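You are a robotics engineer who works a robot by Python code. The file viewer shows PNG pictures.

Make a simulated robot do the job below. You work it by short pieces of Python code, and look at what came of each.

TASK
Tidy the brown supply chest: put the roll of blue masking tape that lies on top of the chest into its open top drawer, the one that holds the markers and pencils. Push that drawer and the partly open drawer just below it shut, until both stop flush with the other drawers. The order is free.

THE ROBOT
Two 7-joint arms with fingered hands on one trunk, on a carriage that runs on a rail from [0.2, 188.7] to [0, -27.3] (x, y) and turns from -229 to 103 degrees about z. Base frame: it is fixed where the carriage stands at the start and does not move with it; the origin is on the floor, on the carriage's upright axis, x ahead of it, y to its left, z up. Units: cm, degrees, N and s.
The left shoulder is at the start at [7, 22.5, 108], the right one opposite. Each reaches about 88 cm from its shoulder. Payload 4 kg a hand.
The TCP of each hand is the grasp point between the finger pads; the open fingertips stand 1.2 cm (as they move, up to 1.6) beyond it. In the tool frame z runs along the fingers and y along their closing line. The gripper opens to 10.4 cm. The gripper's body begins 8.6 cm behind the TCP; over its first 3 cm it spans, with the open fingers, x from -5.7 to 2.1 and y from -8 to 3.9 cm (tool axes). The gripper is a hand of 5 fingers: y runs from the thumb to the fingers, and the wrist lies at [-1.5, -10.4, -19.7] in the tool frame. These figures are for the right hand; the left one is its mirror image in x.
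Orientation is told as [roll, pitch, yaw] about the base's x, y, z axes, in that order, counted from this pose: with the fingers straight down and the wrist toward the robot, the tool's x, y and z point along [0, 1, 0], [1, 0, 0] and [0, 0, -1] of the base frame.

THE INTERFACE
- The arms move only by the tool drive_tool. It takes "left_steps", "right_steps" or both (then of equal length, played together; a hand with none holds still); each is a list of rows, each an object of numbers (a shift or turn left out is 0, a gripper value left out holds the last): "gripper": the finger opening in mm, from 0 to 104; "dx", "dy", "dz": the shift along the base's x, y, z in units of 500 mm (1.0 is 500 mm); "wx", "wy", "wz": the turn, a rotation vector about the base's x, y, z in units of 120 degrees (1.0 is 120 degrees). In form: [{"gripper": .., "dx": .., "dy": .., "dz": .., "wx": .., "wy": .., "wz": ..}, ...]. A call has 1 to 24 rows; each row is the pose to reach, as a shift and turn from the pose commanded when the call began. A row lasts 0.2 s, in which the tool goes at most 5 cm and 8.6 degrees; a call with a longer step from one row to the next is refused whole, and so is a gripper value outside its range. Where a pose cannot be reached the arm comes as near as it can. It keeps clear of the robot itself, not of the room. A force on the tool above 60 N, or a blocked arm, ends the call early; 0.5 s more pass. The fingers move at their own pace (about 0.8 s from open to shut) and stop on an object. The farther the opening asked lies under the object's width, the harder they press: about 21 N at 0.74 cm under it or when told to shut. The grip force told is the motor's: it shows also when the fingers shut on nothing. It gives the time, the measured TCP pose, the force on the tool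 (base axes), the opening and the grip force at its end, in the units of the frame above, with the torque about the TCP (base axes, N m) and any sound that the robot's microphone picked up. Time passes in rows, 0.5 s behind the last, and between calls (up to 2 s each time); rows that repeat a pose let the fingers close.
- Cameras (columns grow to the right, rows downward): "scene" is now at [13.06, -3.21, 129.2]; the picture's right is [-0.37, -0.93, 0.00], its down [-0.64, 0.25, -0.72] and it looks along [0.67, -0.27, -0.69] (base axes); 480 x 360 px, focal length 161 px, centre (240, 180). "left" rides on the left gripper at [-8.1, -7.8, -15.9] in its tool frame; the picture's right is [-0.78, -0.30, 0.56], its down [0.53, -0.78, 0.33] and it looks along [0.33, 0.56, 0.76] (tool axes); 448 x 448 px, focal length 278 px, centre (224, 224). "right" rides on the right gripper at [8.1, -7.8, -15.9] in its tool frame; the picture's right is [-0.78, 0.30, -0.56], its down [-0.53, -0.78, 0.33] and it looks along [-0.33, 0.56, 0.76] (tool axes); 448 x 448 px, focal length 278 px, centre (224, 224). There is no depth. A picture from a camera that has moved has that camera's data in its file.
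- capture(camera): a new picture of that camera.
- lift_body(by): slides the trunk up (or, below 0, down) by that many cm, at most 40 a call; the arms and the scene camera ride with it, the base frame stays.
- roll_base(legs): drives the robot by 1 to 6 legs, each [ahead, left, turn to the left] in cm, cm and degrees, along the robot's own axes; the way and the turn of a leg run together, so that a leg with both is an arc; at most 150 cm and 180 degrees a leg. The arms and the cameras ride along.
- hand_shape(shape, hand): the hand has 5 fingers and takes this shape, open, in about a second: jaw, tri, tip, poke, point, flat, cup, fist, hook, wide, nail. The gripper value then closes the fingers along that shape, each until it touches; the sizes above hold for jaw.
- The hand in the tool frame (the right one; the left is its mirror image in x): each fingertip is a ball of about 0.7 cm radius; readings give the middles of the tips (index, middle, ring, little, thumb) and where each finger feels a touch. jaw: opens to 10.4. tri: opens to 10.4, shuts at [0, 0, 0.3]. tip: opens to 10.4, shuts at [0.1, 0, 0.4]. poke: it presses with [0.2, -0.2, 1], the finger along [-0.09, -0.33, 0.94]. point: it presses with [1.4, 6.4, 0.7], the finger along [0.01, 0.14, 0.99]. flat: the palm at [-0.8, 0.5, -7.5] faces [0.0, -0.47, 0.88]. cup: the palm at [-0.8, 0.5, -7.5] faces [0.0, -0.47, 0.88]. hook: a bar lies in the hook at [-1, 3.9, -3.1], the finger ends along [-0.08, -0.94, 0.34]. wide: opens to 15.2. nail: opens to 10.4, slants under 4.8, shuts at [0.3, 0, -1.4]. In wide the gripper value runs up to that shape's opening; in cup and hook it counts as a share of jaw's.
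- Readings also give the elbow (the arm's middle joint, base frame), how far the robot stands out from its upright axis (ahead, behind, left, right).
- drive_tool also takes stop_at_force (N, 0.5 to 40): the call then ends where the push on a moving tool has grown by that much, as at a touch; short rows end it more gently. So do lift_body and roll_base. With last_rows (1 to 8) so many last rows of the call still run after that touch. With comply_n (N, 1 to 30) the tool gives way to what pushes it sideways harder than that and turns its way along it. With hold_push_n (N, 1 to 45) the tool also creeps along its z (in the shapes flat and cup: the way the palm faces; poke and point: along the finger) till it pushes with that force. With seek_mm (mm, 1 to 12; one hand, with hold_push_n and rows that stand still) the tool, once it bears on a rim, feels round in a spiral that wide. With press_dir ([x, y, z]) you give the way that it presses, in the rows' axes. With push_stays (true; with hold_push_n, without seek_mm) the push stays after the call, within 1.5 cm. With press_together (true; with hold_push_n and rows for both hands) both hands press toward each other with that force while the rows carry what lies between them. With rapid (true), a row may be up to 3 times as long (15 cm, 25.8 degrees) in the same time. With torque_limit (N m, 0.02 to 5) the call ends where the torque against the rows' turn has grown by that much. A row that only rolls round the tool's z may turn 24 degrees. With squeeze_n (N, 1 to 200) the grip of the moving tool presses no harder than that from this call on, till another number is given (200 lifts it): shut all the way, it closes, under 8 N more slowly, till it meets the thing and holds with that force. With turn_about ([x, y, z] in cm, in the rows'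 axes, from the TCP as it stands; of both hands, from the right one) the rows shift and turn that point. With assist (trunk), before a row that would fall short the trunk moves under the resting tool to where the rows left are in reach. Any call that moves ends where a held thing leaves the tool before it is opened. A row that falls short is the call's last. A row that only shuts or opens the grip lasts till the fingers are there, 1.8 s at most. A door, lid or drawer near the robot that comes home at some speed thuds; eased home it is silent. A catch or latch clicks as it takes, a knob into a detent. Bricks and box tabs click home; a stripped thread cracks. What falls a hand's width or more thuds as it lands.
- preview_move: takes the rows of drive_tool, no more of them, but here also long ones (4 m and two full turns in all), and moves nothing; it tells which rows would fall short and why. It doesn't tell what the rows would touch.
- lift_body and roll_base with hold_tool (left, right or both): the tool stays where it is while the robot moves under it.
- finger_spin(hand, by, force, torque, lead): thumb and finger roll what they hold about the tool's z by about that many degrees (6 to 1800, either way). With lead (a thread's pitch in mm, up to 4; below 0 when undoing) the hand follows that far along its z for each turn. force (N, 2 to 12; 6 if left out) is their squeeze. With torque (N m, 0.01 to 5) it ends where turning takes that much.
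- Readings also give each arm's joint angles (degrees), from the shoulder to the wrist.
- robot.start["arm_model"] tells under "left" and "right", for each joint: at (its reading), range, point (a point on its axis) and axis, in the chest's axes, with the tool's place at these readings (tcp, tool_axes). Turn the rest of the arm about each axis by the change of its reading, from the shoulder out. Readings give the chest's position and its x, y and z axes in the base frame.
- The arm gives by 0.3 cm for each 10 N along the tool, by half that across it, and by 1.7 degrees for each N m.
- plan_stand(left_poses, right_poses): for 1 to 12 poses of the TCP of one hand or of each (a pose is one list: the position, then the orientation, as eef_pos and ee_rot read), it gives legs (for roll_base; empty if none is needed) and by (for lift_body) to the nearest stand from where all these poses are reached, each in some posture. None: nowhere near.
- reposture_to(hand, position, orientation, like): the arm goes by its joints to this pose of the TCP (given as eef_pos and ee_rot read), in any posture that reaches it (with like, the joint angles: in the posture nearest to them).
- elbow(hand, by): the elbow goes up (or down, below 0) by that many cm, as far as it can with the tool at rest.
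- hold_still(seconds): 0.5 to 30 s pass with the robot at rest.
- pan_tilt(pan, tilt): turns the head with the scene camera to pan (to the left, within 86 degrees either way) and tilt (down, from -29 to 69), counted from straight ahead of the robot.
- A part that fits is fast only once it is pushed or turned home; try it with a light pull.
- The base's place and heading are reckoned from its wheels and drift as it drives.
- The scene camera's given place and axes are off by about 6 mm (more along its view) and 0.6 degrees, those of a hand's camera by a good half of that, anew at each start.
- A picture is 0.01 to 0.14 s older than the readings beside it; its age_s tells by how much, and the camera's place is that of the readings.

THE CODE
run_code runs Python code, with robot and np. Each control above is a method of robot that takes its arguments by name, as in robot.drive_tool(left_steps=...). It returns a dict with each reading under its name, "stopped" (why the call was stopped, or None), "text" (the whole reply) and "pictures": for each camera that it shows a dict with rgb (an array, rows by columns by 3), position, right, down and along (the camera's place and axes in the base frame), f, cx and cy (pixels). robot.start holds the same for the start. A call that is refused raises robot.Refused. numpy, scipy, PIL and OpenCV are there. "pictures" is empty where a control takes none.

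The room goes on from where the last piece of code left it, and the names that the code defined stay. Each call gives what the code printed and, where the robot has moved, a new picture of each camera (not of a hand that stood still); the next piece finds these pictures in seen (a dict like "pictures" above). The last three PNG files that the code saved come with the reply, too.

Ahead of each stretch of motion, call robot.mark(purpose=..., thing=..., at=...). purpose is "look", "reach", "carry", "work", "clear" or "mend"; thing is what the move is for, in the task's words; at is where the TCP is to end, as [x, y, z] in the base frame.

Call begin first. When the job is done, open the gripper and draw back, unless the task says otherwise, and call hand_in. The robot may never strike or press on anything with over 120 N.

Request:
begin()

```text
The code runs in /workdir/runs/start0.
time_s: 0.0
left_eef_pos: [62.26, -5.42, 116.66]
left_ee_rot: [0.0, 0.1, 0.0]
left_ft_force: [-1.2, -0.3, 0.8]
left_moment: [-0.03, -0.03, -0.01]
left_width: 10.36
left_grasp_force: 0.1
left_shape: jaw
left_fingertips: [[-0.64, 5.81, 0.35], [1.1, 5.9, 0.4], [2.8, 6.02, 0.0], [4.27, 5.64, -1.86], [0.0, -5.88, 0.3]]
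left_joint angles: [94.4, -14.4, -29.3, 59.5, 19.1, -115.1, 36.2]
left_elbow: [39.52, 12.92, 112.24]
right_eef_pos: [37.06, -48.38, 112.68]
right_ee_rot: [-0.1, 0.0, 0.0]
right_ft_force: [-0.9, 0.4, -0.4]
right_moment: [0.03, -0.01, -0.01]
right_width: 10.36
right_grasp_force: 0.1
right_shape: jaw
right_fingertips: [[0.59, 5.79, 0.3], [-1.02, 5.87, 0.38], [-2.78, 5.85, 0.02], [-4.29, 5.7, -1.94], [-0.03, -5.84, 0.26]]
right_joint angles: [14.1, 84.6, 40.6, 109.2, 91.1, -108.2, 16.5]
right_elbow: [8.78, -56.34, 106.37]
trunk travel left (down, up): [-57.5, 36.5]
robot x, y, heading: [0.13, 0.2, 0.2]
stands out: [69.9, 22.8, 210.8, 62.7]
chest position: [0.1, 0.05, 108.02]
chest axes: [[1.0, 0.0, 0.0], [0.0, 1.0, 0.0], [0.0, 0.0, 1.0]]
head pan, tilt: [-21.7, 43.6]
at 0 s; pictures: scene, right, left
```

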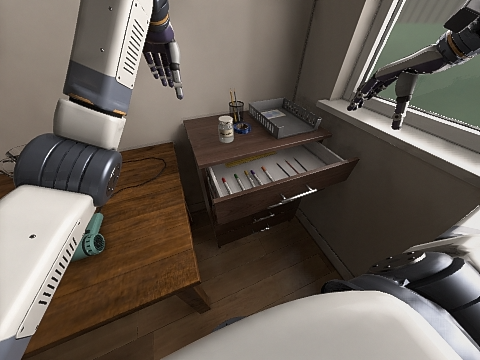

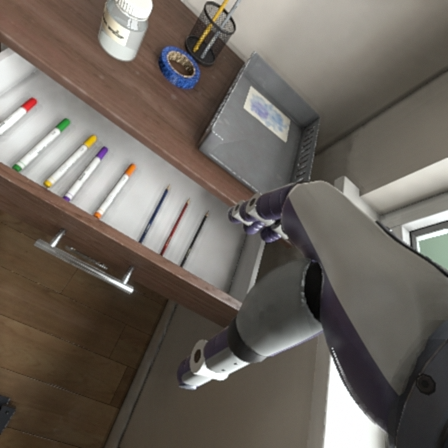

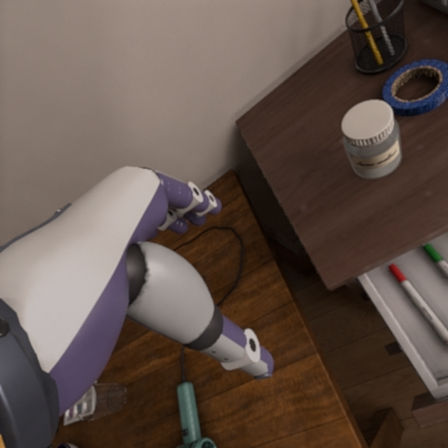

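```python
from PIL import Image
import json
print(robot.start.keys())
P0=robot.start['pictures']
for k,p in P0.items():
    print(k,{a:(np.round(b,4).tolist() if a!='rgb' else b.shape) for a,b in p.items()})
def save(p,name,s=2,box=None):
    im=Image.fromarray(np.asarray(p['rgb']).astype(np.uint8))
    if box: im=im.crop(box)
    im=im.resize((int(im.width*s),int(im.height*s)),Image.BICUBIC)
    im.save(name)
save(P0['scene'],'s.png',5,(170,70,390,270))
save(P0['right'],'r.png',2.5)
save(P0['left'],'l.png',2.5)
print(robot.start['arm_model'])
print(robot.start['text'])
```

```text
dict_keys(['stopped', 'text', 'time_s', 'left_eef_pos', 'left_ee_rot', 'left_ft_force', 'left_moment', 'left_width', 'left_grasp_force', 'left_shape', 'left_fingertips', 'left_joint angles', 'left_elbow', 'right_eef_pos', 'right_ee_rot', 'right_ft_force', 'right_moment', 'right_width', 'right_grasp_force', 'right_shape', 'right_fingertips', 'right_joint angles', 'right_elbow', 'trunk travel left (down, up)', 'robot x, y, heading', 'stands out', 'chest position', 'chest axes', 'head pan, tilt', 'pictures', 'arm_model'])
scene {'position': [13.06, -3.21, 129.2], 'right': [-0.3699, -0.9291, 0.0], 'down': [-0.6404, 0.2549, -0.7245], 'along': [0.6731, -0.268, -0.6893], 'f': 161.3, 'cx': 240.0, 'cy': 180.0, 'age_s': 0.027, 'rgb': (360, 480, 3)}
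right {'position': [29.18, -40.15, 128.38], 'right': [0.2966, -0.7762, 0.5563], 'down': [-0.776, -0.5354, -0.3334], 'along': [0.5567, -0.3327, -0.7612], 'f': 278.3, 'cx': 224.0, 'cy': 224.0, 'age_s': 0.043, 'rgb': (448, 448, 3)}
left {'position': [54.43, -13.67, 132.55], 'right': [-0.2973, -0.7759, -0.5564], 'down': [-0.7761, 0.5358, -0.3325], 'along': [0.5561, 0.333, -0.7615], 'f': 278.3, 'cx': 224.0, 'cy': 224.0, 'age_s': 0.046, 'rgb': (448, 448, 3)}
{'left': {'at': [94.42, -14.4, -29.34, 59.47, 19.1, -115.11, 36.23], 'range': [[-66.0, 170.0], [-23.0, 147.0], [-147.0, 147.0], [2.0, 144.0], [-164.0, 164.0], [-115.0, 115.0], [-172.0, 172.0]], 'point': [[7.0, 15.5, 0.0], [7.0, 22.5, 0.0], [16.85, 19.96, 0.76], [39.45, 13.1, 4.26], [44.67, 7.67, 11.49], [51.81, -3.98, 28.42], [55.12, -3.98, 24.03]], 'axis': [[0.0, -1.0, 0.0], [-0.0771, 0.0, 0.997], [-0.9657, 0.2486, -0.0747], [-0.1783, -0.8443, -0.5053], [-0.3281, 0.5352, -0.7784], [-0.472, -0.8067, -0.3556], [-0.6018, 0.0, 0.7987]], 'slides': [False, False, False, False, False, False, False], 'tcp': [62.25, -5.47, 8.7], 'tool_axes': [[-0.0001, 1.0, 0.0], [1.0, 0.0001, -0.0001], [-0.0001, 0.0, -1.0]]}, 'right': {'at': [14.06, 84.6, 40.6, 109.18, 91.05, -108.21, 16.48], 'range': [[-66.0, 170.0], [-23.0, 147.0], [-147.0, 147.0], [2.0, 144.0], [-164.0, 164.0], [-115.0, 115.0], [-172.0, 172.0]], 'point': [[7.0, -15.5, 0.0], [7.0, -22.5, 0.0], [7.23, -32.66, -0.93], [8.93, -56.47, -1.48], [14.88, -55.64, 7.05], [26.62, -49.78, 24.42], [29.93, -49.78, 20.02]], 'axis': [[0.0, -1.0, 0.0], [-0.97, 0.0, -0.243], [0.0229, -0.9956, -0.0913], [-0.815, -0.0714, 0.5751], [0.5394, 0.2693, 0.7978], [0.2267, -0.9589, 0.1703], [0.6017, 0.0004, -0.7987]], 'slides': [False, False, False, False, False, False, False], 'tcp': [37.06, -48.27, 4.69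], 'tool_axes': [[-0.0002, 1.0, 0.0004], [1.0, 0.0002, -0.0001], [-0.0001, 0.0004, -1.0]]}}
time_s: 0.0
left_eef_pos: [62.26, -5.42, 116.66]
left_ee_rot: [0.0, 0.1, 0.0]
left_ft_force: [-1.2, -0.3, 0.8]
left_moment: [-0.03, -0.03, -0.01]
left_width: 10.36
left_grasp_force: 0.1
left_shape: jaw
left_fingertips: [[-0.64, 5.81, 0.35], [1.1, 5.9, 0.4], [2.8, 6.02, 0.0], [4.27, 5.64, -1.86], [0.0, -5.88, 0.3]]
left_joint angles: [94.4, -14.4, -29.3, 59.5, 19.1, -115.1, 36.2]
left_elbow: [39.52, 12.92, 112.24]
right_eef_pos: [37.06, -48.38, 112.68]
right_ee_rot: [-0.1, 0.0, 0.0]
right_ft_force: [-0.9, 0.4, -0.4]
right_moment: [0.03, -0.01, -0.01]
right_width: 10.36
right_grasp_force: 0.1
right_shape: jaw
right_fingertips: [[0.59, 5.79, 0.3], [-1.02, 5.87, 0.38], [-2.78, 5.85, 0.02], [-4.29, 5.7, -1.94], [-0.03, -5.84, 0.26]]
right_joint angles: [14.1, 84.6, 40.6, 109.2, 91.1, -108.2, 16.5]
right_elbow: [8.78, -56.34, 106.37]
trunk travel left (down, up): [-57.5, 36.5]
robot x, y, heading: [0.13, 0.2, 0.2]
stands out: [69.9, 22.8, 210.8, 62.7]
chest position: [0.1, 0.05, 108.02]
chest axes: [[1.0, 0.0, 0.0], [0.0, 1.0, 0.0], [0.0, 0.0, 1.0]]
head pan, tilt: [-21.7, 43.6]
at 0 s; pictures: s.png, r.png, l.png
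```

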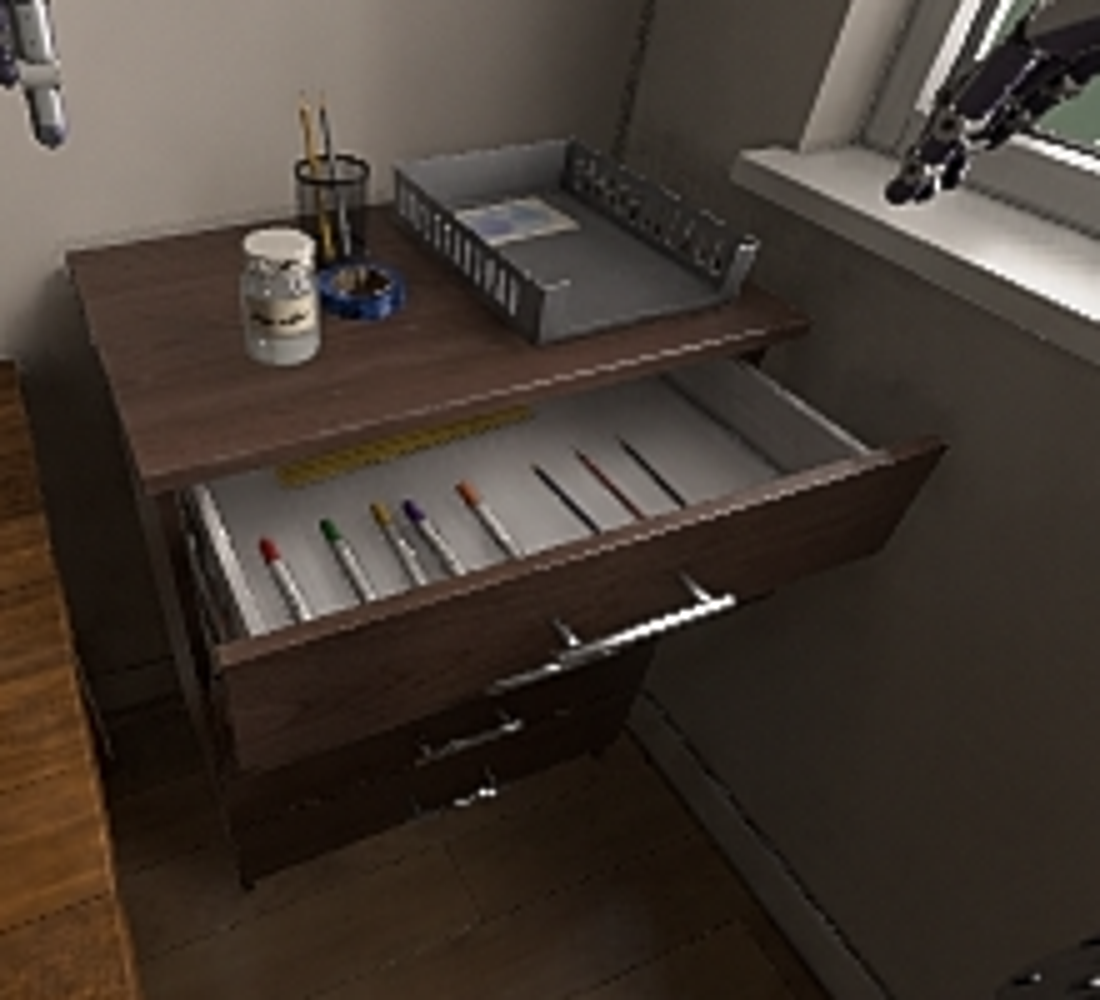

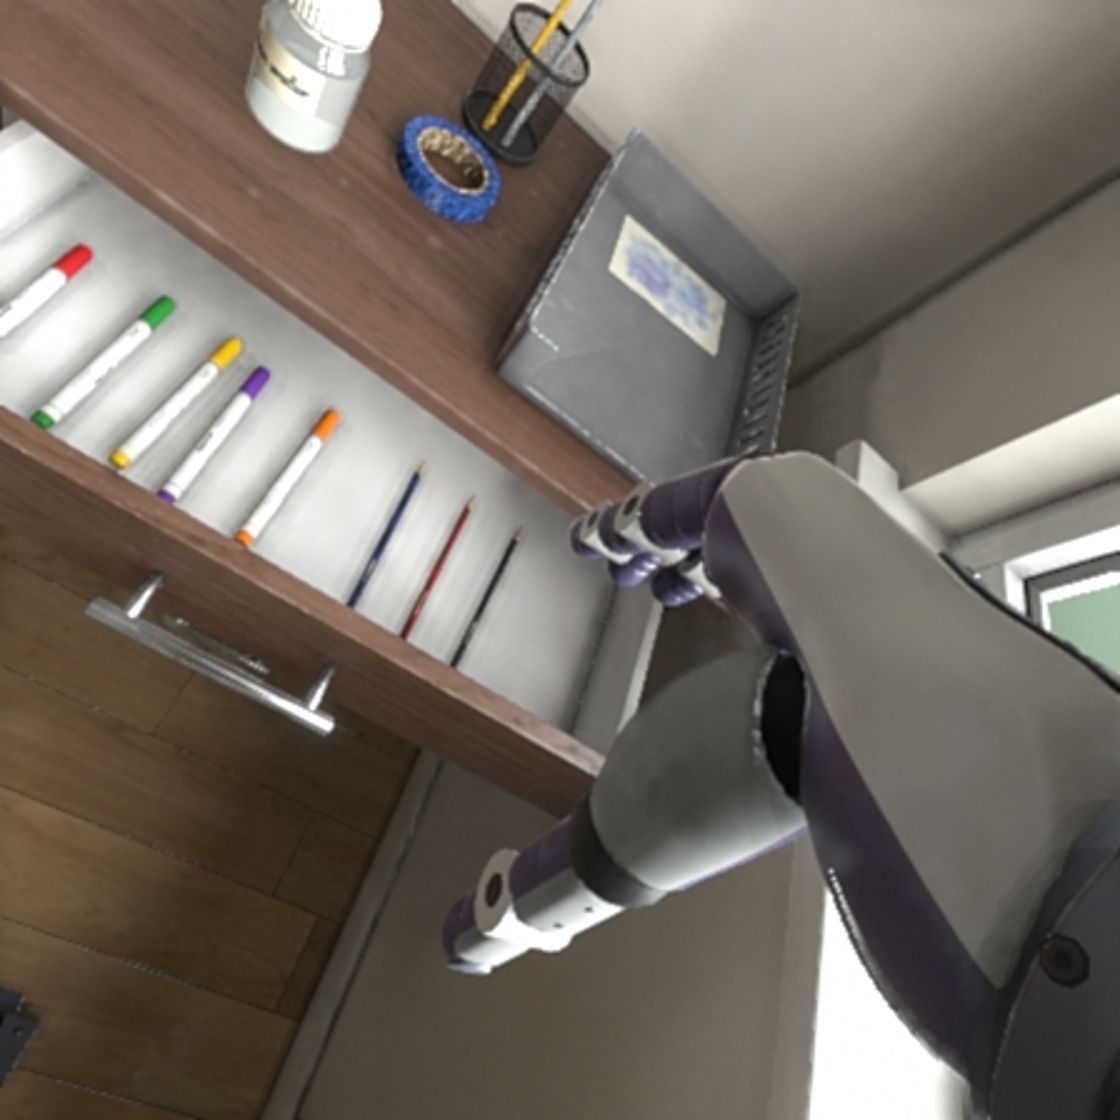

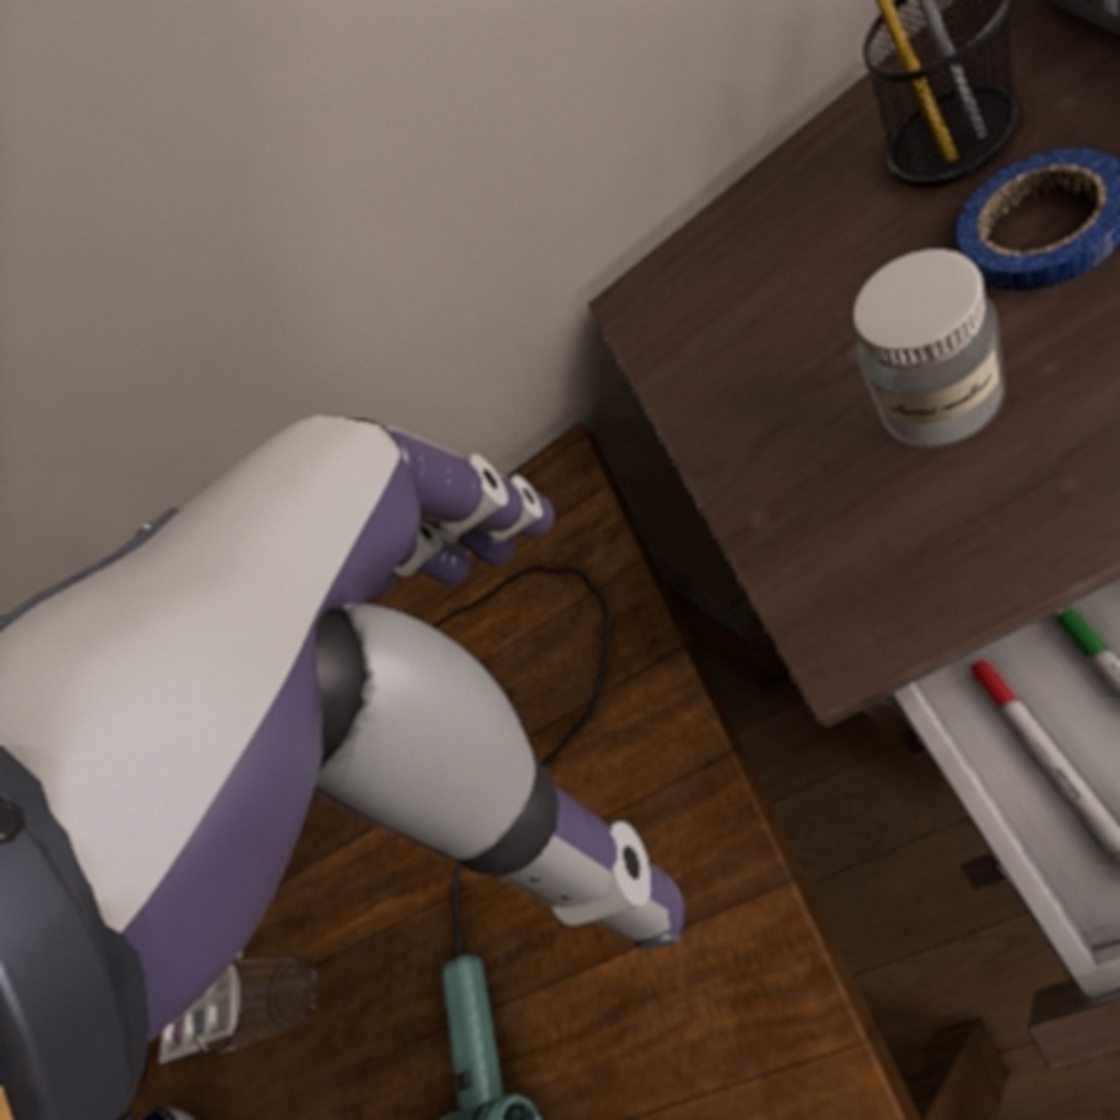

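```python
def ray(p,u,v):
    d=np.array(p['along'])+np.array(p['right'])*(u-p['cx'])/p['f']+np.array(p['down'])*(v-p['cy'])/p['f']
    return np.array(p['position'],float),d/np.linalg.norm(d)
def tri(*obs):
    A=np.zeros((3,3));b=np.zeros(3);R=[]
    for p,u,v in obs:
        o,d=ray(p,u,v);M=np.eye(3)-np.outer(d,d);A+=M;b+=M@o;R.append((o,M))
    x=np.linalg.solve(A,b)
    return np.round(x,1),[round(float(np.linalg.norm(M@(x-o))),2) for o,M in R]
def onp(p,u,v,z,ax=2):
    o,d=ray(p,u,v);return np.round(o+d*(z-o[ax])/d[ax],1)
def proj(p,X):
    q=np.array(X,float)-np.array(p['position']);w=q@np.array(p['along'])
    return np.array([p['cx']+p['f']*(q@np.array(p['right']))/w,p['cy']+p['f']*(q@np.array(p['down']))/w])
S=lambda u,v:(P0['scene'],170+u/5,70+v/5)
R_=lambda u,v:(P0['right'],u/2.5,v/2.5)
L_=lambda u,v:(P0['left'],u/2.5,v/2.5)
print('tape top',tri(S(362,279),R_(452,160),L_(1043,208)))
print('jar top',tri(S(279,243),L_(920,298)))
print('jar bottom',tri(S(283,346),R_(300,108),L_(940,390)))
print('cup bottom',tri(R_(500,128),L_(951,133)))
print('cup top',tri(S(332,170),R_(549,44)))
print('top back-left',tri(S(66,254),L_(590,303)))
print('top front-left',tri(S(143,483),L_(826,723)))
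print('red cap',tri(S(266,541),R_(86,251),L_(980,665)))
print('green cap',tri(S(326,521),R_(168,301),L_(1066,615)))
print('orange cap',tri(S(463,484),R_(333,414)))
print('pencil',tri(S(620,439),R_(520,528)))
print('tray fl',tri(S(537,343),R_(498,372)))
print('tray bl top',tri(S(394,165),R_(637,131)))
print('tray br top',tri(S(570,140),R_(797,294)))
print('handle r',tri(S(733,600),R_(331,727)))
print('handle l',tri(S(495,686),R_(90,606)))
print('front corner',tri(S(220,665),L_(1048,1064)))
save(P0['scene'],'s.png',9,(200,180,330,260))
a=np.clip((P0['scene']['rgb']/255.)**0.5*255,0,255)
save({'rgb':a},'s2.png',8,(195,165,335,260))
save(P0['right'],'r.png',8,(130,0,270,140))
```

```text
tape top (array([ 86. , -34.1,  90.9]), [1.32, 1.3, 0.17])
jar top (array([ 78.3, -22.8, 100.8]), [0.14, 0.14])
jar bottom (array([ 80.4, -23.5,  88.8]), [0.93, 0.86, 0.07])
cup bottom (array([ 99. , -35.8,  87.3]), [0.4, 0.4])
cup top (array([ 97.6, -35.3,  98. ]), [1.24, 1.24])
top back-left (array([107.3,  -6.8,  90.6]), [0.48, 0.48])
top front-left (array([65.3, -6.7, 89.1]), [0.28, 0.28])
red cap (array([ 67.1, -16.6,  76.5]), [1.11, 1.2, 0.31])
green cap (array([ 67.5, -22.9,  76.6]), [1.14, 1.21, 0.33])
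orange cap (array([ 67. , -37.8,  77.3]), [1.19, 1.19])
pencil (array([ 68.1, -57.3,  77.2]), [0.92, 0.92])
tray fl (array([ 70.8, -46.3,  89.3]), [1.12, 1.12])
tray bl top (array([104.9, -46. ,  94.8]), [1.41, 1.41])
tray br top (array([104.1, -70.2,  95.1]), [1.53, 1.53])
handle r (array([ 42.7, -49.5,  80.5]), [0.78, 0.78])
handle l (array([ 45.9, -31.5,  72.2]), [2.15, 2.15])
front corner (array([47.4, -7.7, 86.7]), [0.13, 0.13])
at 0 s; pictures: s.png, s2.png, r.png
```

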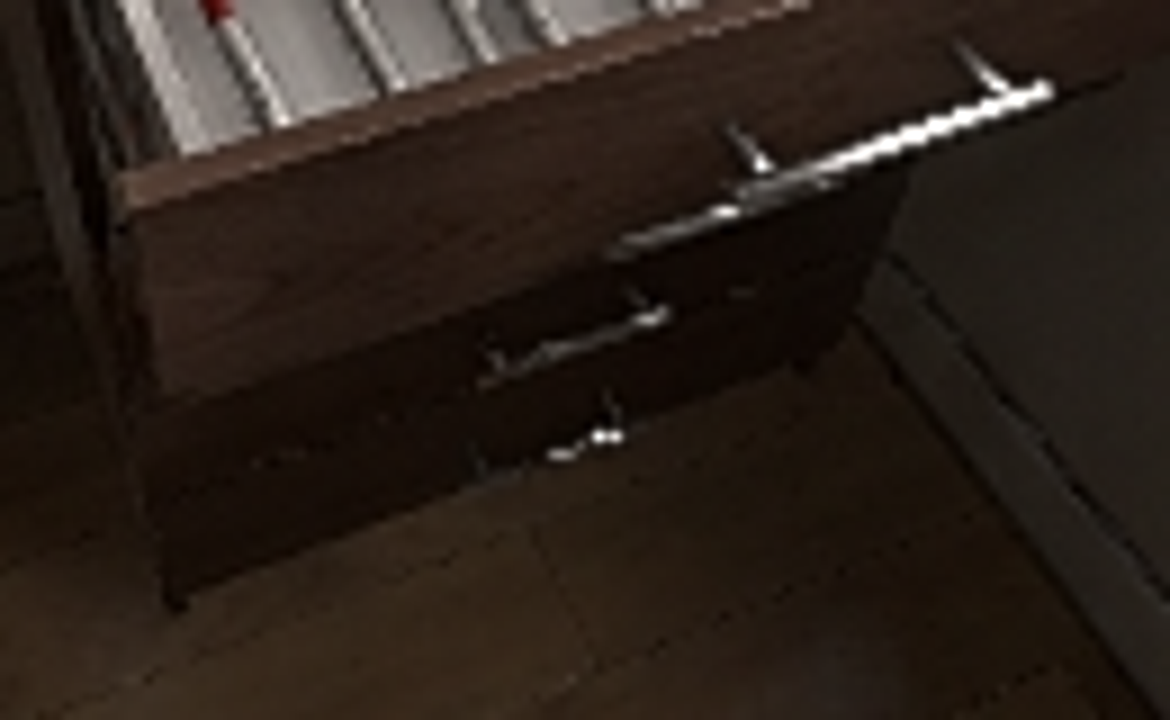

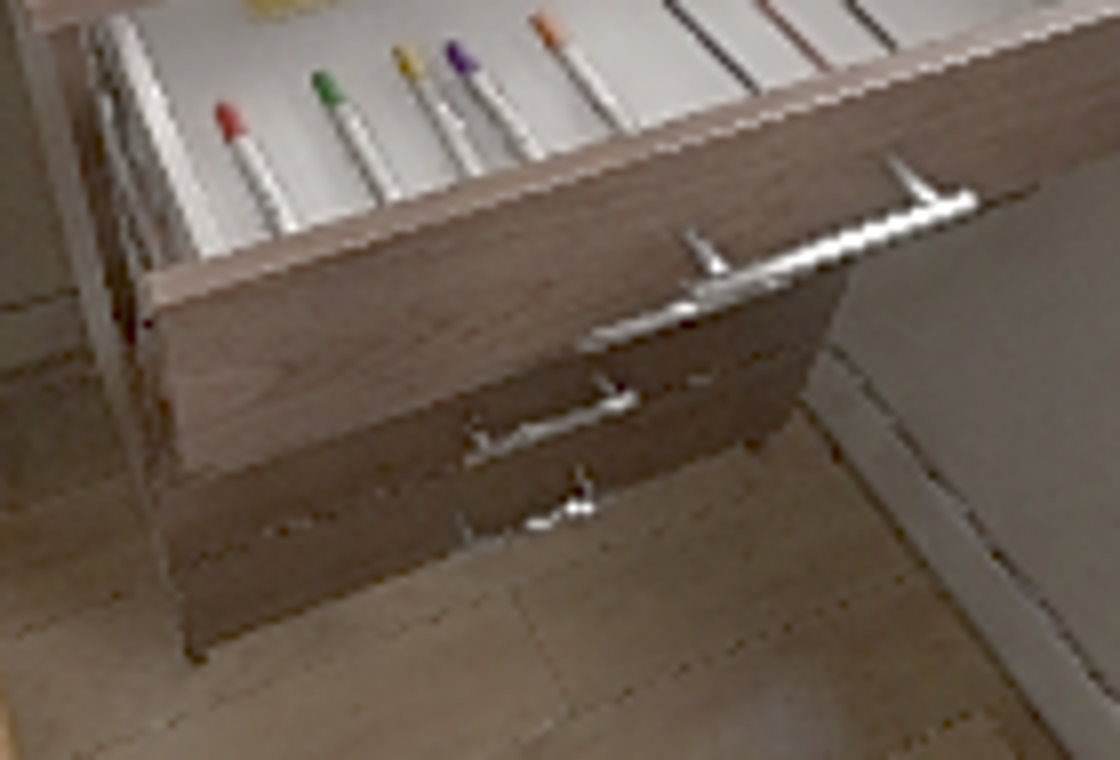

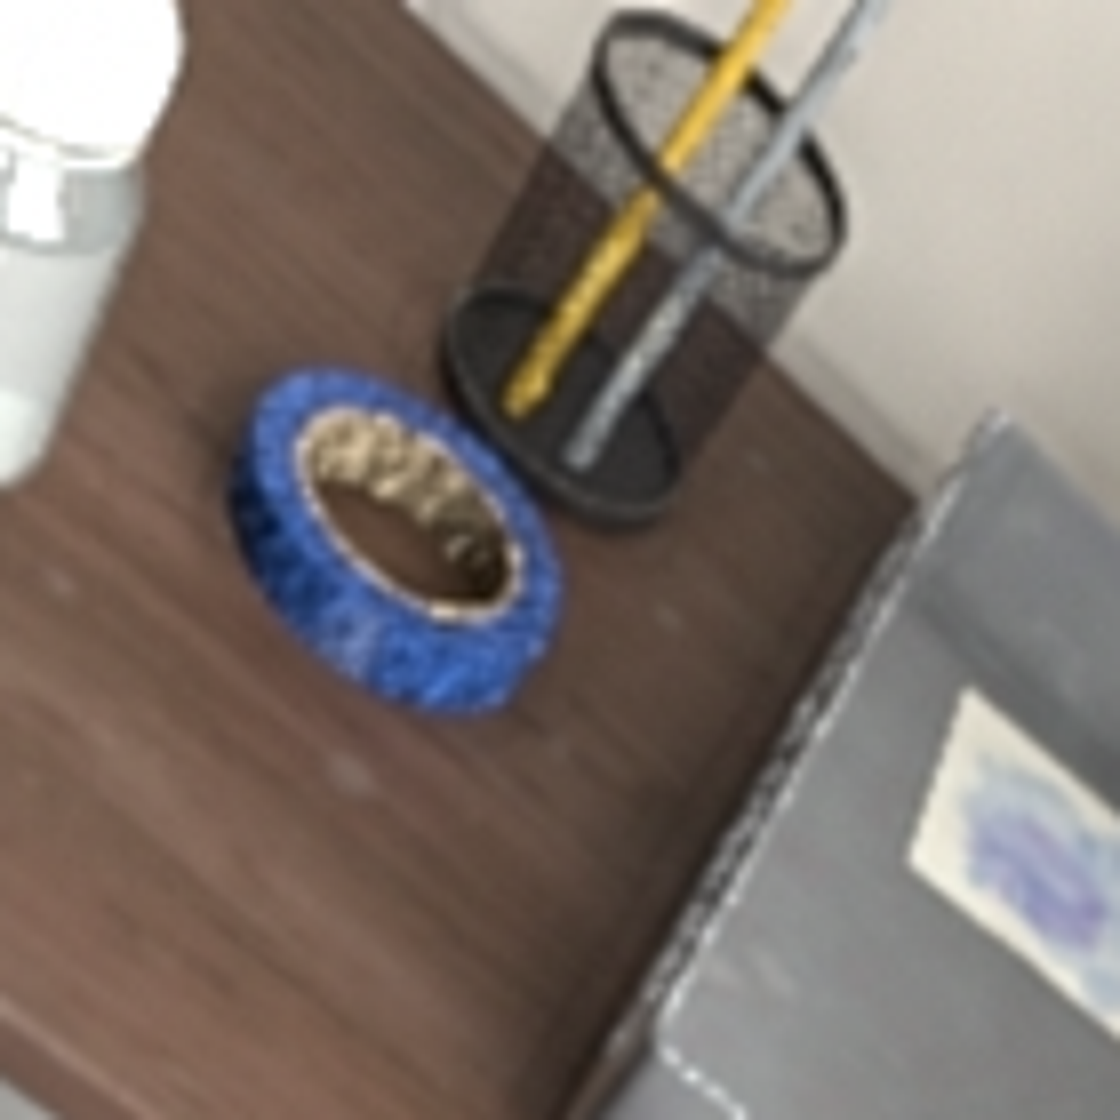

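```python
def gam(p,g=0.6): return {'rgb':np.clip((p['rgb']/255.)**g*255,0,255)}
save(gam(P0['scene'],.7),'s.png',10,(170,80,280,190))
save(gam(P0['left'],.7),'l.png',6,(260,0,448,188))
save(gam(P0['left'],.6),'l2.png',5,(260,220,448,448))
T=np.array([[0,1,0],[1,0,0],[0,0,-1.]]).T
for h in ('left','right'):
    for t in robot.start[h+'_fingertips']:
        X=np.array(robot.start[h+'_eef_pos'])+T@np.array(t)
        print(h,X.round(1),proj(P0['scene'],X).round(1),proj(P0[h],X).round(1))
```

```text
left [ 68.1  -6.1 116.3] [178.8  88. ] [212.6 210.3]
left [ 68.2  -4.3 116.3] [172.6  88.8] [196.7 221.2]
left [ 68.3  -2.6 116.7] [165.9  87.7] [178.4 229.4]
left [ 67.9  -1.2 118.5] [158.1  80.9] [150.4 235.4]
left [ 56.4  -5.4 116.4] [181.6 100.6] [258.9 366.8]
right [ 42.8 -47.8 112.4] [352.5 112.5] [237.5 209.3]
right [ 42.9 -49.4 112.3] [356.5 111.8] [252.  219.7]
right [ 42.9 -51.2 112.7] [361.9 109.6] [270.3 229.8]
right [ 42.8 -52.7 114.6] [370.3 101.5] [300.4 233.4]
right [ 31.2 -48.4 112.4] [398.5 130.6] [191.7 365.7]
at 0 s; pictures: s.png, l.png, l2.png
```

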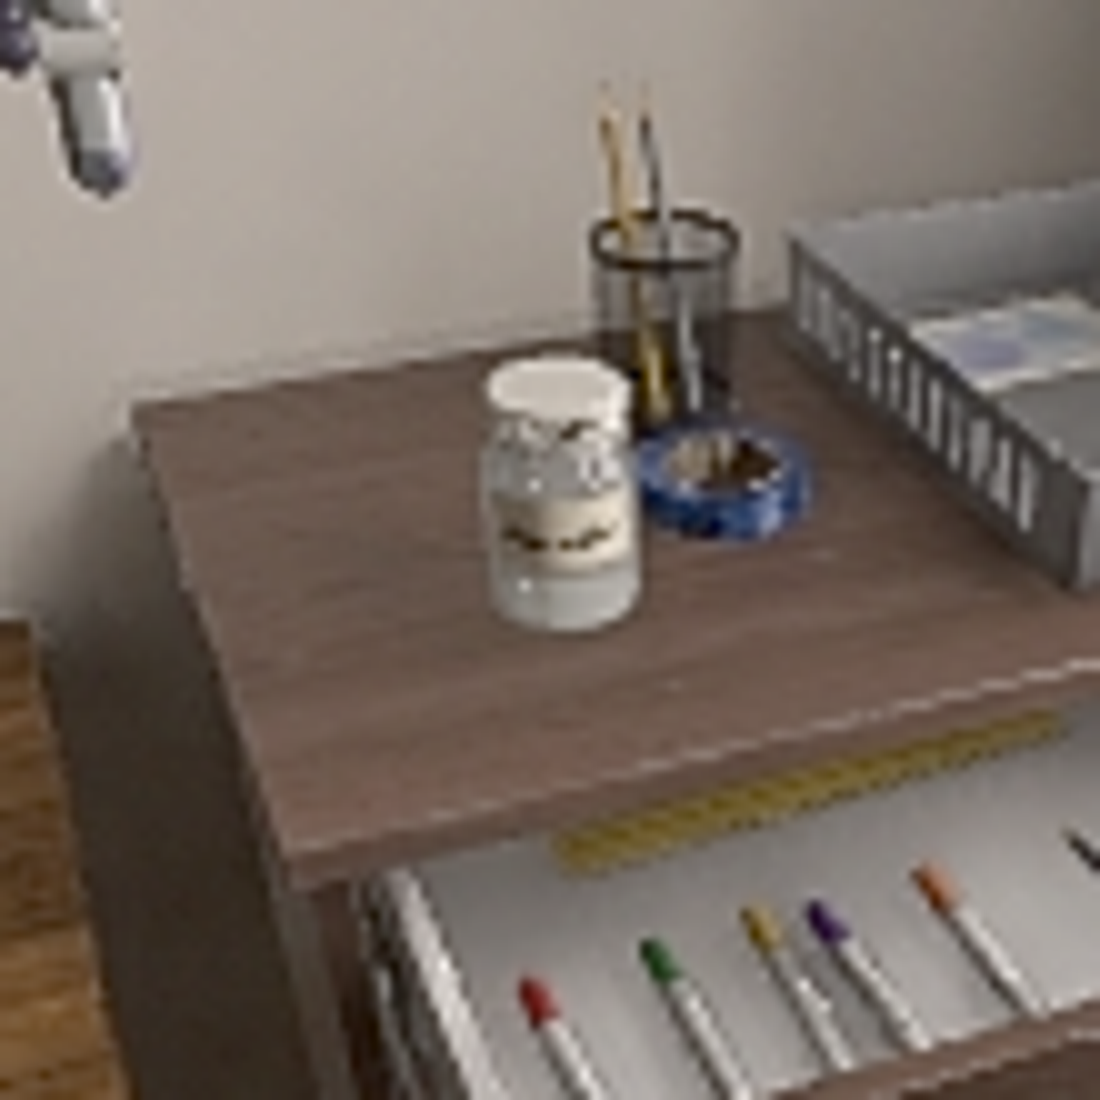

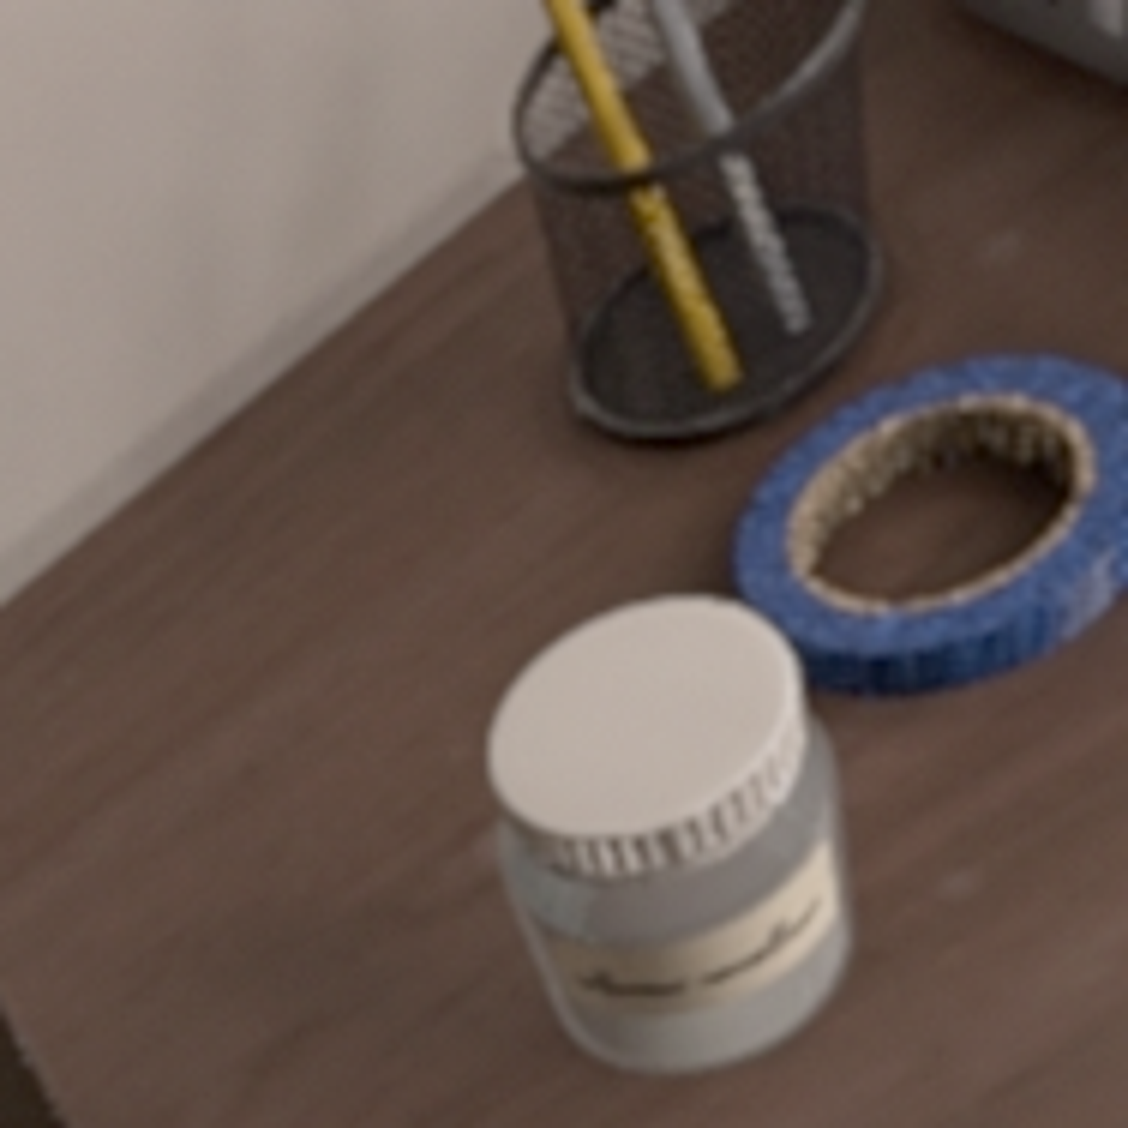

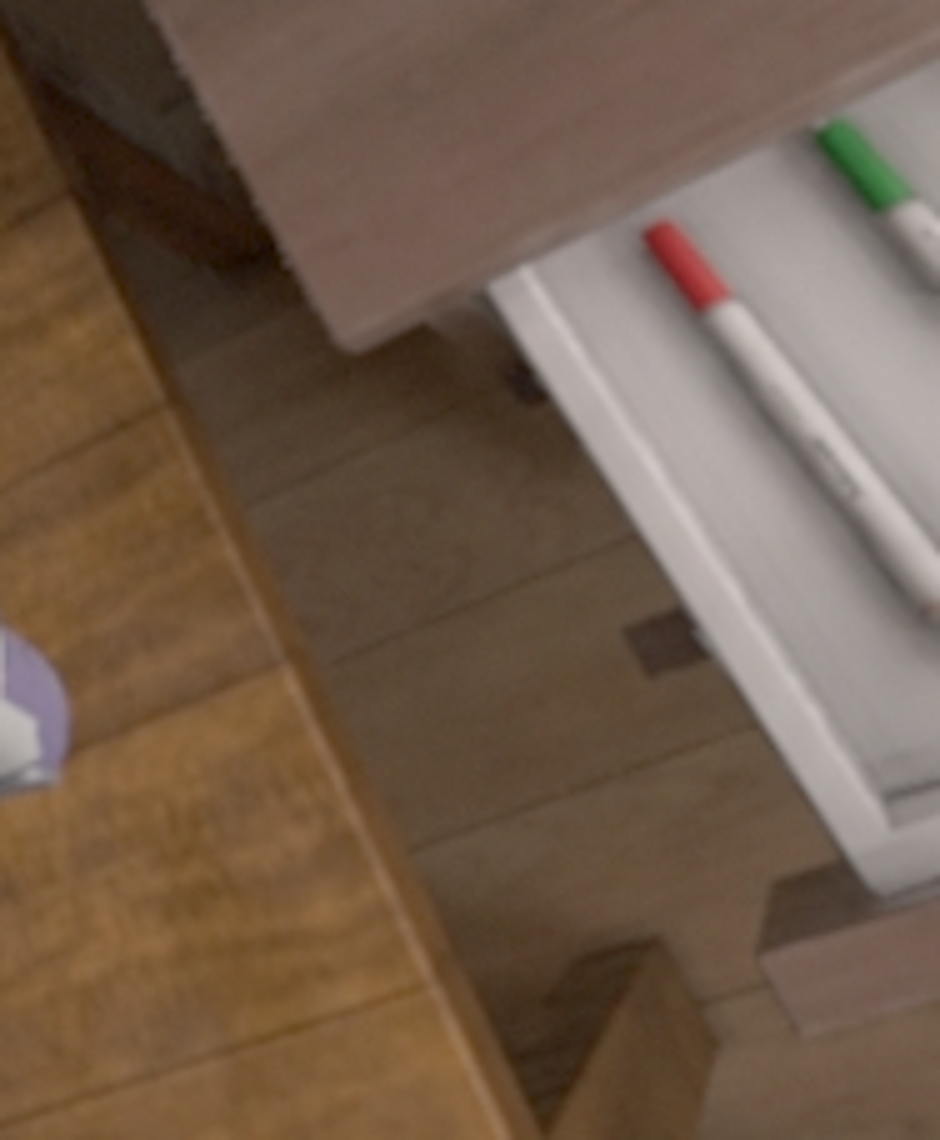

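```python
save(gam(P0['scene'],.7),'s.png',12,(335,80,415,140))
save(gam(P0['right'],.8),'r.png',5,(160,180,320,400))
save(gam(P0['left'],.8),'l.png',5,(140,170,300,390))
```

```text
at 0 s; pictures: s.png, r.png, l.png
```

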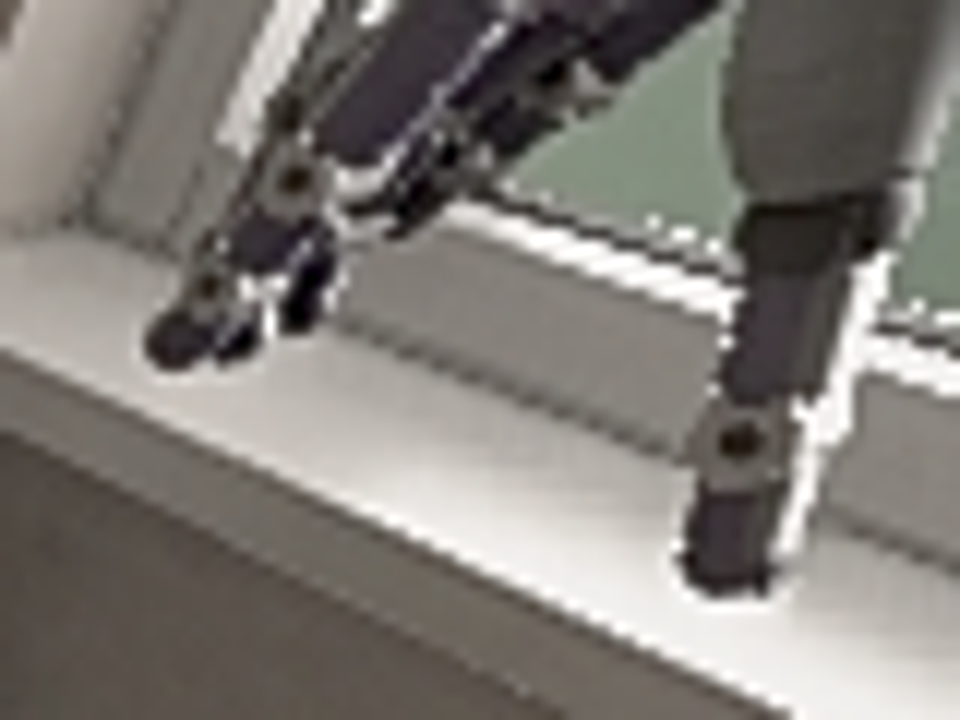

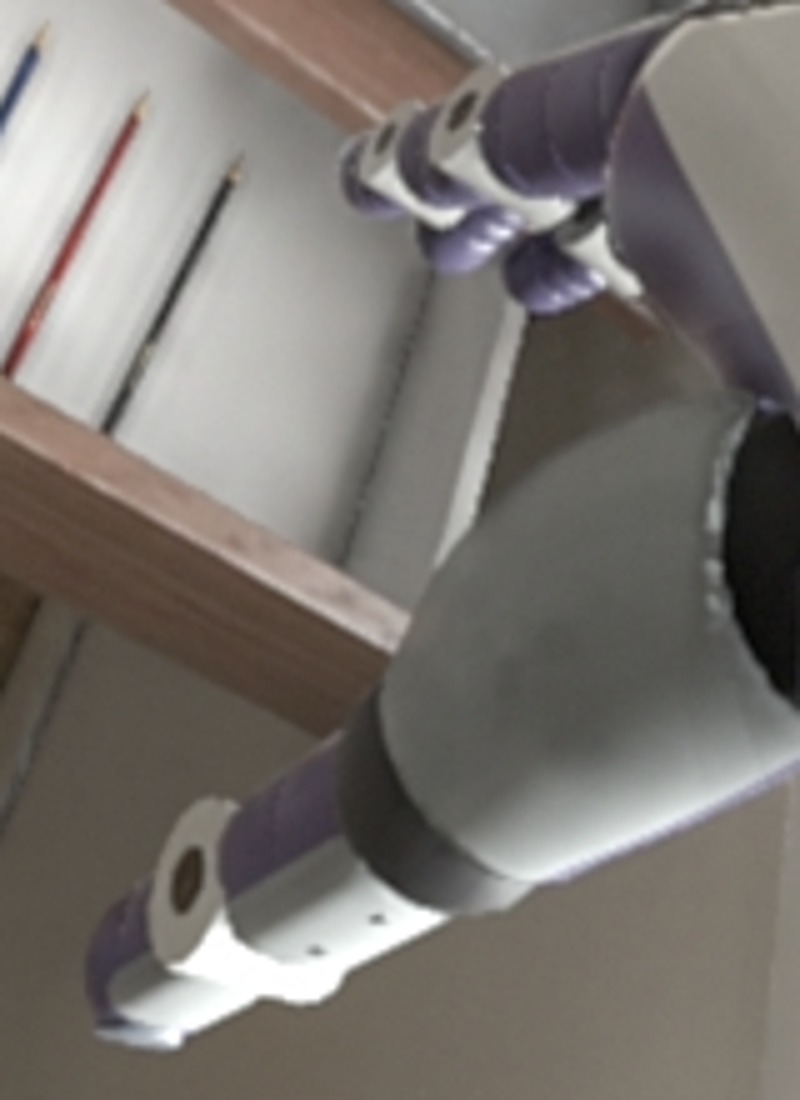

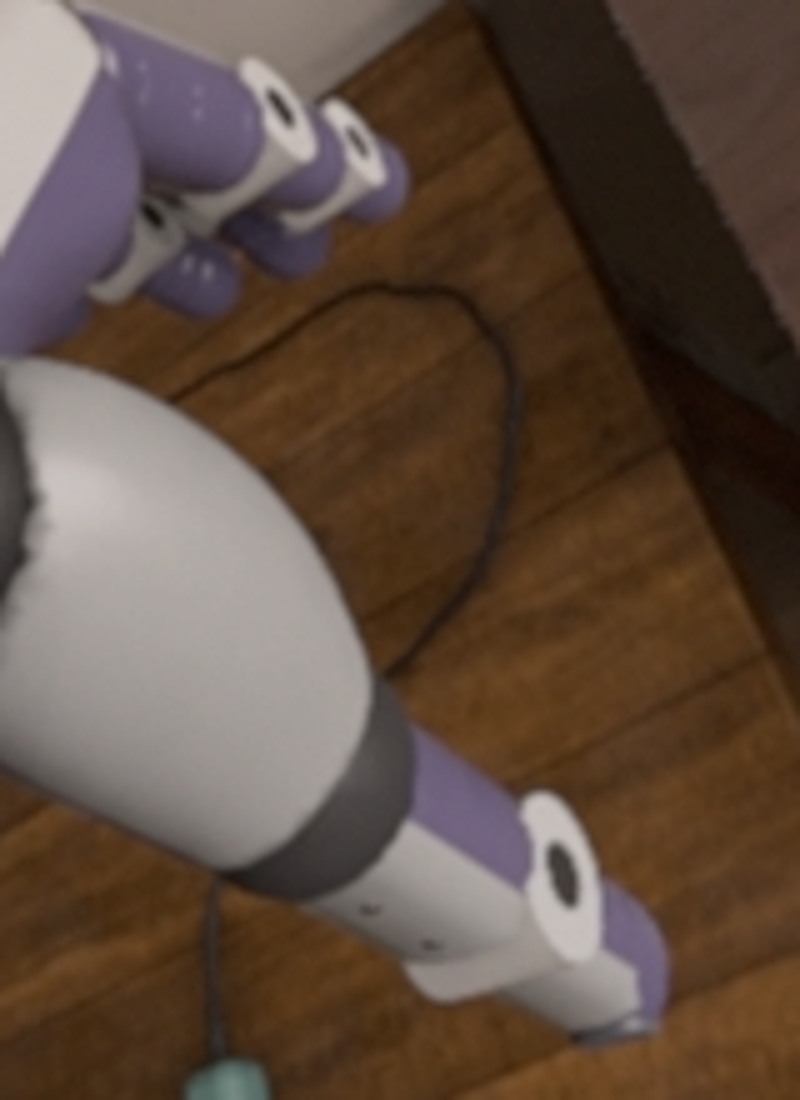

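```python
from scipy.optimize import least_squares
from scipy.spatial.transform import Rotation as Rot
def camR(p): return np.array([p['right'],p['down'],p['along']],float).T
def corr(p,c):
    Rm=camR(p);q=dict(p)
    q['position']=np.array(p['position'])+Rm@c[:3]
    R2=Rm@Rot.from_rotvec(np.radians(c[3:6])).as_matrix()
    q['right'],q['down'],q['along']=R2.T
    return q
s10=lambda u,v:('scene',170+u/10,80+v/10)
s5=lambda u,v:('scene',170+u/5,70+v/5)
s12=lambda u,v:('scene',335+u/12,80+v/12)
r25=lambda u,v:('right',u/2.5,v/2.5)
r8=lambda u,v:('right',130+u/8,v/8)
r5=lambda u,v:('right',160+u/5,180+v/5)
l25=lambda u,v:('left',u/2.5,v/2.5)
l6=lambda u,v:('left',260+u/6,v/6)
l5=lambda u,v:('left',260+u/5,220+v/5)
l5b=lambda u,v:('left',140+u/5,170+v/5)
OBS={
'BL':[s10(132,410),l25(590,303)],
'FL':[s10(288,860),l5(338,340)],
'lid':[s10(558,384),l6(645,714)],
'tape':[s10(724,457),r8(408,512),l6(941,505)],
'cuptop':[s10(664,240),r8(719,143)],
'cupbot':[r8(562,405),l6(725,322)],
'yb':[r8(515,408),l6(724,386)],
'gb':[r8(577,463),l6(797,327)],
'sm1':[r8(58,584),l6(958,883)],
'sm2':[r8(667,614),l6(1000,246)],
'red':[s10(537,1001),r25(73,261),l5(684,267)],
'green':[s10(659,960),r25(158,311),l5(866,165)],
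'yel':[s10(762,928),r25(227,352)],
'pur':[s10(829,922),r25(256,382)],
'ora':[s10(936,887),r25(326,424)],
'trayBL':[s10(787,235),r8(998,412)],
'trayFL':[s10(1073,586),r25(498,372)],
'trayBR':[s5(570,140),r25(797,294)],
'p1':[s5(532,464),r25(422,463)],
'p2':[s5(577,450),r25(472,498)],
'p3':[s5(620,438),r25(521,527)],
'hR':[('scene',200+1050/9,180+90/9),r25(331,727)],
'hL':[('scene',200+738/9,180+197/9),r25(90,606)],
'fc':[('scene',200+128/9,180+213/9),l5(800,1035)],
'FR':[s5(810,322),r5(655,338)],
}
def tipX(h,i): return np.array(robot.start[h+'_eef_pos'])+T@np.array(robot.start[h+'_fingertips'][i])
FIX=[(tipX('left',4),s10(100,165),1.),(tipX('right',4),s12(730,550),1.2),(tipX('right',0),s12(178,338),1.),
     (tipX('right',1),r5(455,232),2.),(tipX('right',2),r5(545,272),2.),(tipX('left',1),l5b(290,240),2.),(tipX('left',2),l5b(198,278),2.),(tipX('left',0),l5b(370,183),2.),(tipX('right',0),r5(378,178),2.)]
names=list(OBS);cams=['scene','right','left']
X0=np.array([tri(*[(P0[c],u,v) for c,u,v in OBS[n]])[0] for n in names])
def res(x):
    C={c:corr(P0[c],x[6*i:6*i+6]) for i,c in enumerate(cams)}
    X=dict(zip(names,x[18:].reshape(-1,3)));r=[]
    for n in names:
        for c,u,v in OBS[n]: r+=list((proj(C[c],X[n])-[u,v])/0.6)
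    for Xf,(c,u,v),s in FIX: r+=list((proj(C[c],Xf)-[u,v])/s)
    r+=list(x[0:6]/[.45,.45,.8,.45,.45,.45])
    r+=list(x[6:12]/[.25,.25,.4,.25,.25,.25])+list(x[12:18]/[.25,.25,.4,.25,.25,.25])
    zs=[X[n][2] for n in('BL','FL','sm1','sm2','trayFL','FR')];r+=list((np.array(zs)-np.mean(zs))/.15)
    zs=[X[n][2] for n in('red','green','yel','pur','ora')];r+=list((np.array(zs)-np.mean(zs))/.1)
    r+=list((X['cuptop']-X['cupbot'])[:2]/.2)
    r+=[(X['hR']-X['hL'])[2]/.1,(X['trayBL']-X['trayBR'])[2]/.1]
    return np.array(r)
sol=least_squares(res,np.r_[np.zeros(18),X0.ravel()],loss='soft_l1')
x=sol.x;print(x[:18].reshape(3,6).round(2),np.sqrt(np.mean(res(x)**2)))
CORR={c:x[6*i:6*i+6] for i,c in enumerate(cams)}
C0={c:corr(P0[c],CORR[c]) for c in cams}
XX=dict(zip(names,x[18:].reshape(-1,3)))
for n in names: print(n,XX[n].round(1),[ (proj(C0[c],XX[n])-[u,v]).round(1).tolist() for c,u,v in OBS[n]])
```

```text
[[ 0.3   0.5  -0.39 -0.83  0.01  0.2 ]
 [ 0.09 -0.42 -0.54  0.1  -0.07  0.15]
 [-0.07  0.25 -0.13 -0.04  0.02 -0.12]] 0.427372011551844
BL [110.3  -6.6  87.7] [[0.2, -0.3], [-0.1, 0.1]]
FL [65.6 -6.4 87.7] [[-0.4, -0.4], [0.1, 0.0]]
lid [ 79.8 -23.4  98.6] [[-0.0, 0.0], [0.0, -0.0]]
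tape [ 86.3 -34.1  90.1] [[-0.1, 0.5], [0.2, -0.2], [0.1, 0.1]]
cuptop [ 97.7 -35.2  97.4] [[-0.1, 0.1], [0.1, 0.0]]
cupbot [ 97.7 -35.3  88.7] [[0.3, -0.2], [0.1, 0.3]]
yb [ 96.1 -34.2  88.3] [[-0.6, 0.1], [-0.0, -0.3]]
gb [ 96.2 -36.5  88.3] [[-0.4, 0.1], [-0.0, -0.2]]
sm1 [ 77.9 -28.8  87.7] [[0.2, -0.1], [0.0, 0.1]]
sm2 [ 94.4 -41.1  87.8] [[0.2, 0.1], [-0.1, 0.1]]
red [ 65.6 -16.2  75.7] [[0.1, 0.4], [-0.1, -0.5], [0.3, -0.1]]
green [ 66.  -22.7  75.7] [[0.3, 0.4], [-0.0, 0.1], [-0.2, -0.1]]
yel [ 66.5 -28.2  75.7] [[0.2, 0.1], [-0.0, -0.1]]
pur [ 65.7 -31.4  75.7] [[-0.1, 0.2], [0.1, -0.0]]
ora [ 66.1 -37.7  75.7] [[0.1, 0.1], [-0.0, -0.1]]
trayBL [105.2 -45.9  94.1] [[-0.2, -0.3], [-0.1, 0.1]]
trayFL [ 71.6 -46.6  87.8] [[-0.4, 0.4], [0.1, 0.1]]
trayBR [104.4 -70.6  94.1] [[0.3, 0.4], [0.1, -0.2]]
p1 [ 68.6 -46.5  75.4] [[-0.3, -0.5], [-0.1, 0.2]]
p2 [ 68.5 -52.2  75.5] [[-0.1, -0.2], [-0.0, 0.1]]
p3 [ 69.  -57.9  75.5] [[-0.4, -0.5], [-0.0, 0.2]]
hR [ 42.6 -49.8  78.8] [[-0.2, -0.2], [-0.0, 0.1]]
hL [ 42.5 -32.9  78.8] [[0.0, 0.1], [0.0, -0.0]]
fc [46.7 -7.6 85.1] [[0.2, -0.0], [-0.1, 0.0]]
FR [ 64.7 -75.2  87.8] [[0.5, 0.3], [-0.0, -0.2]]
at 0 s; pictures: none, as the robot has not moved
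```

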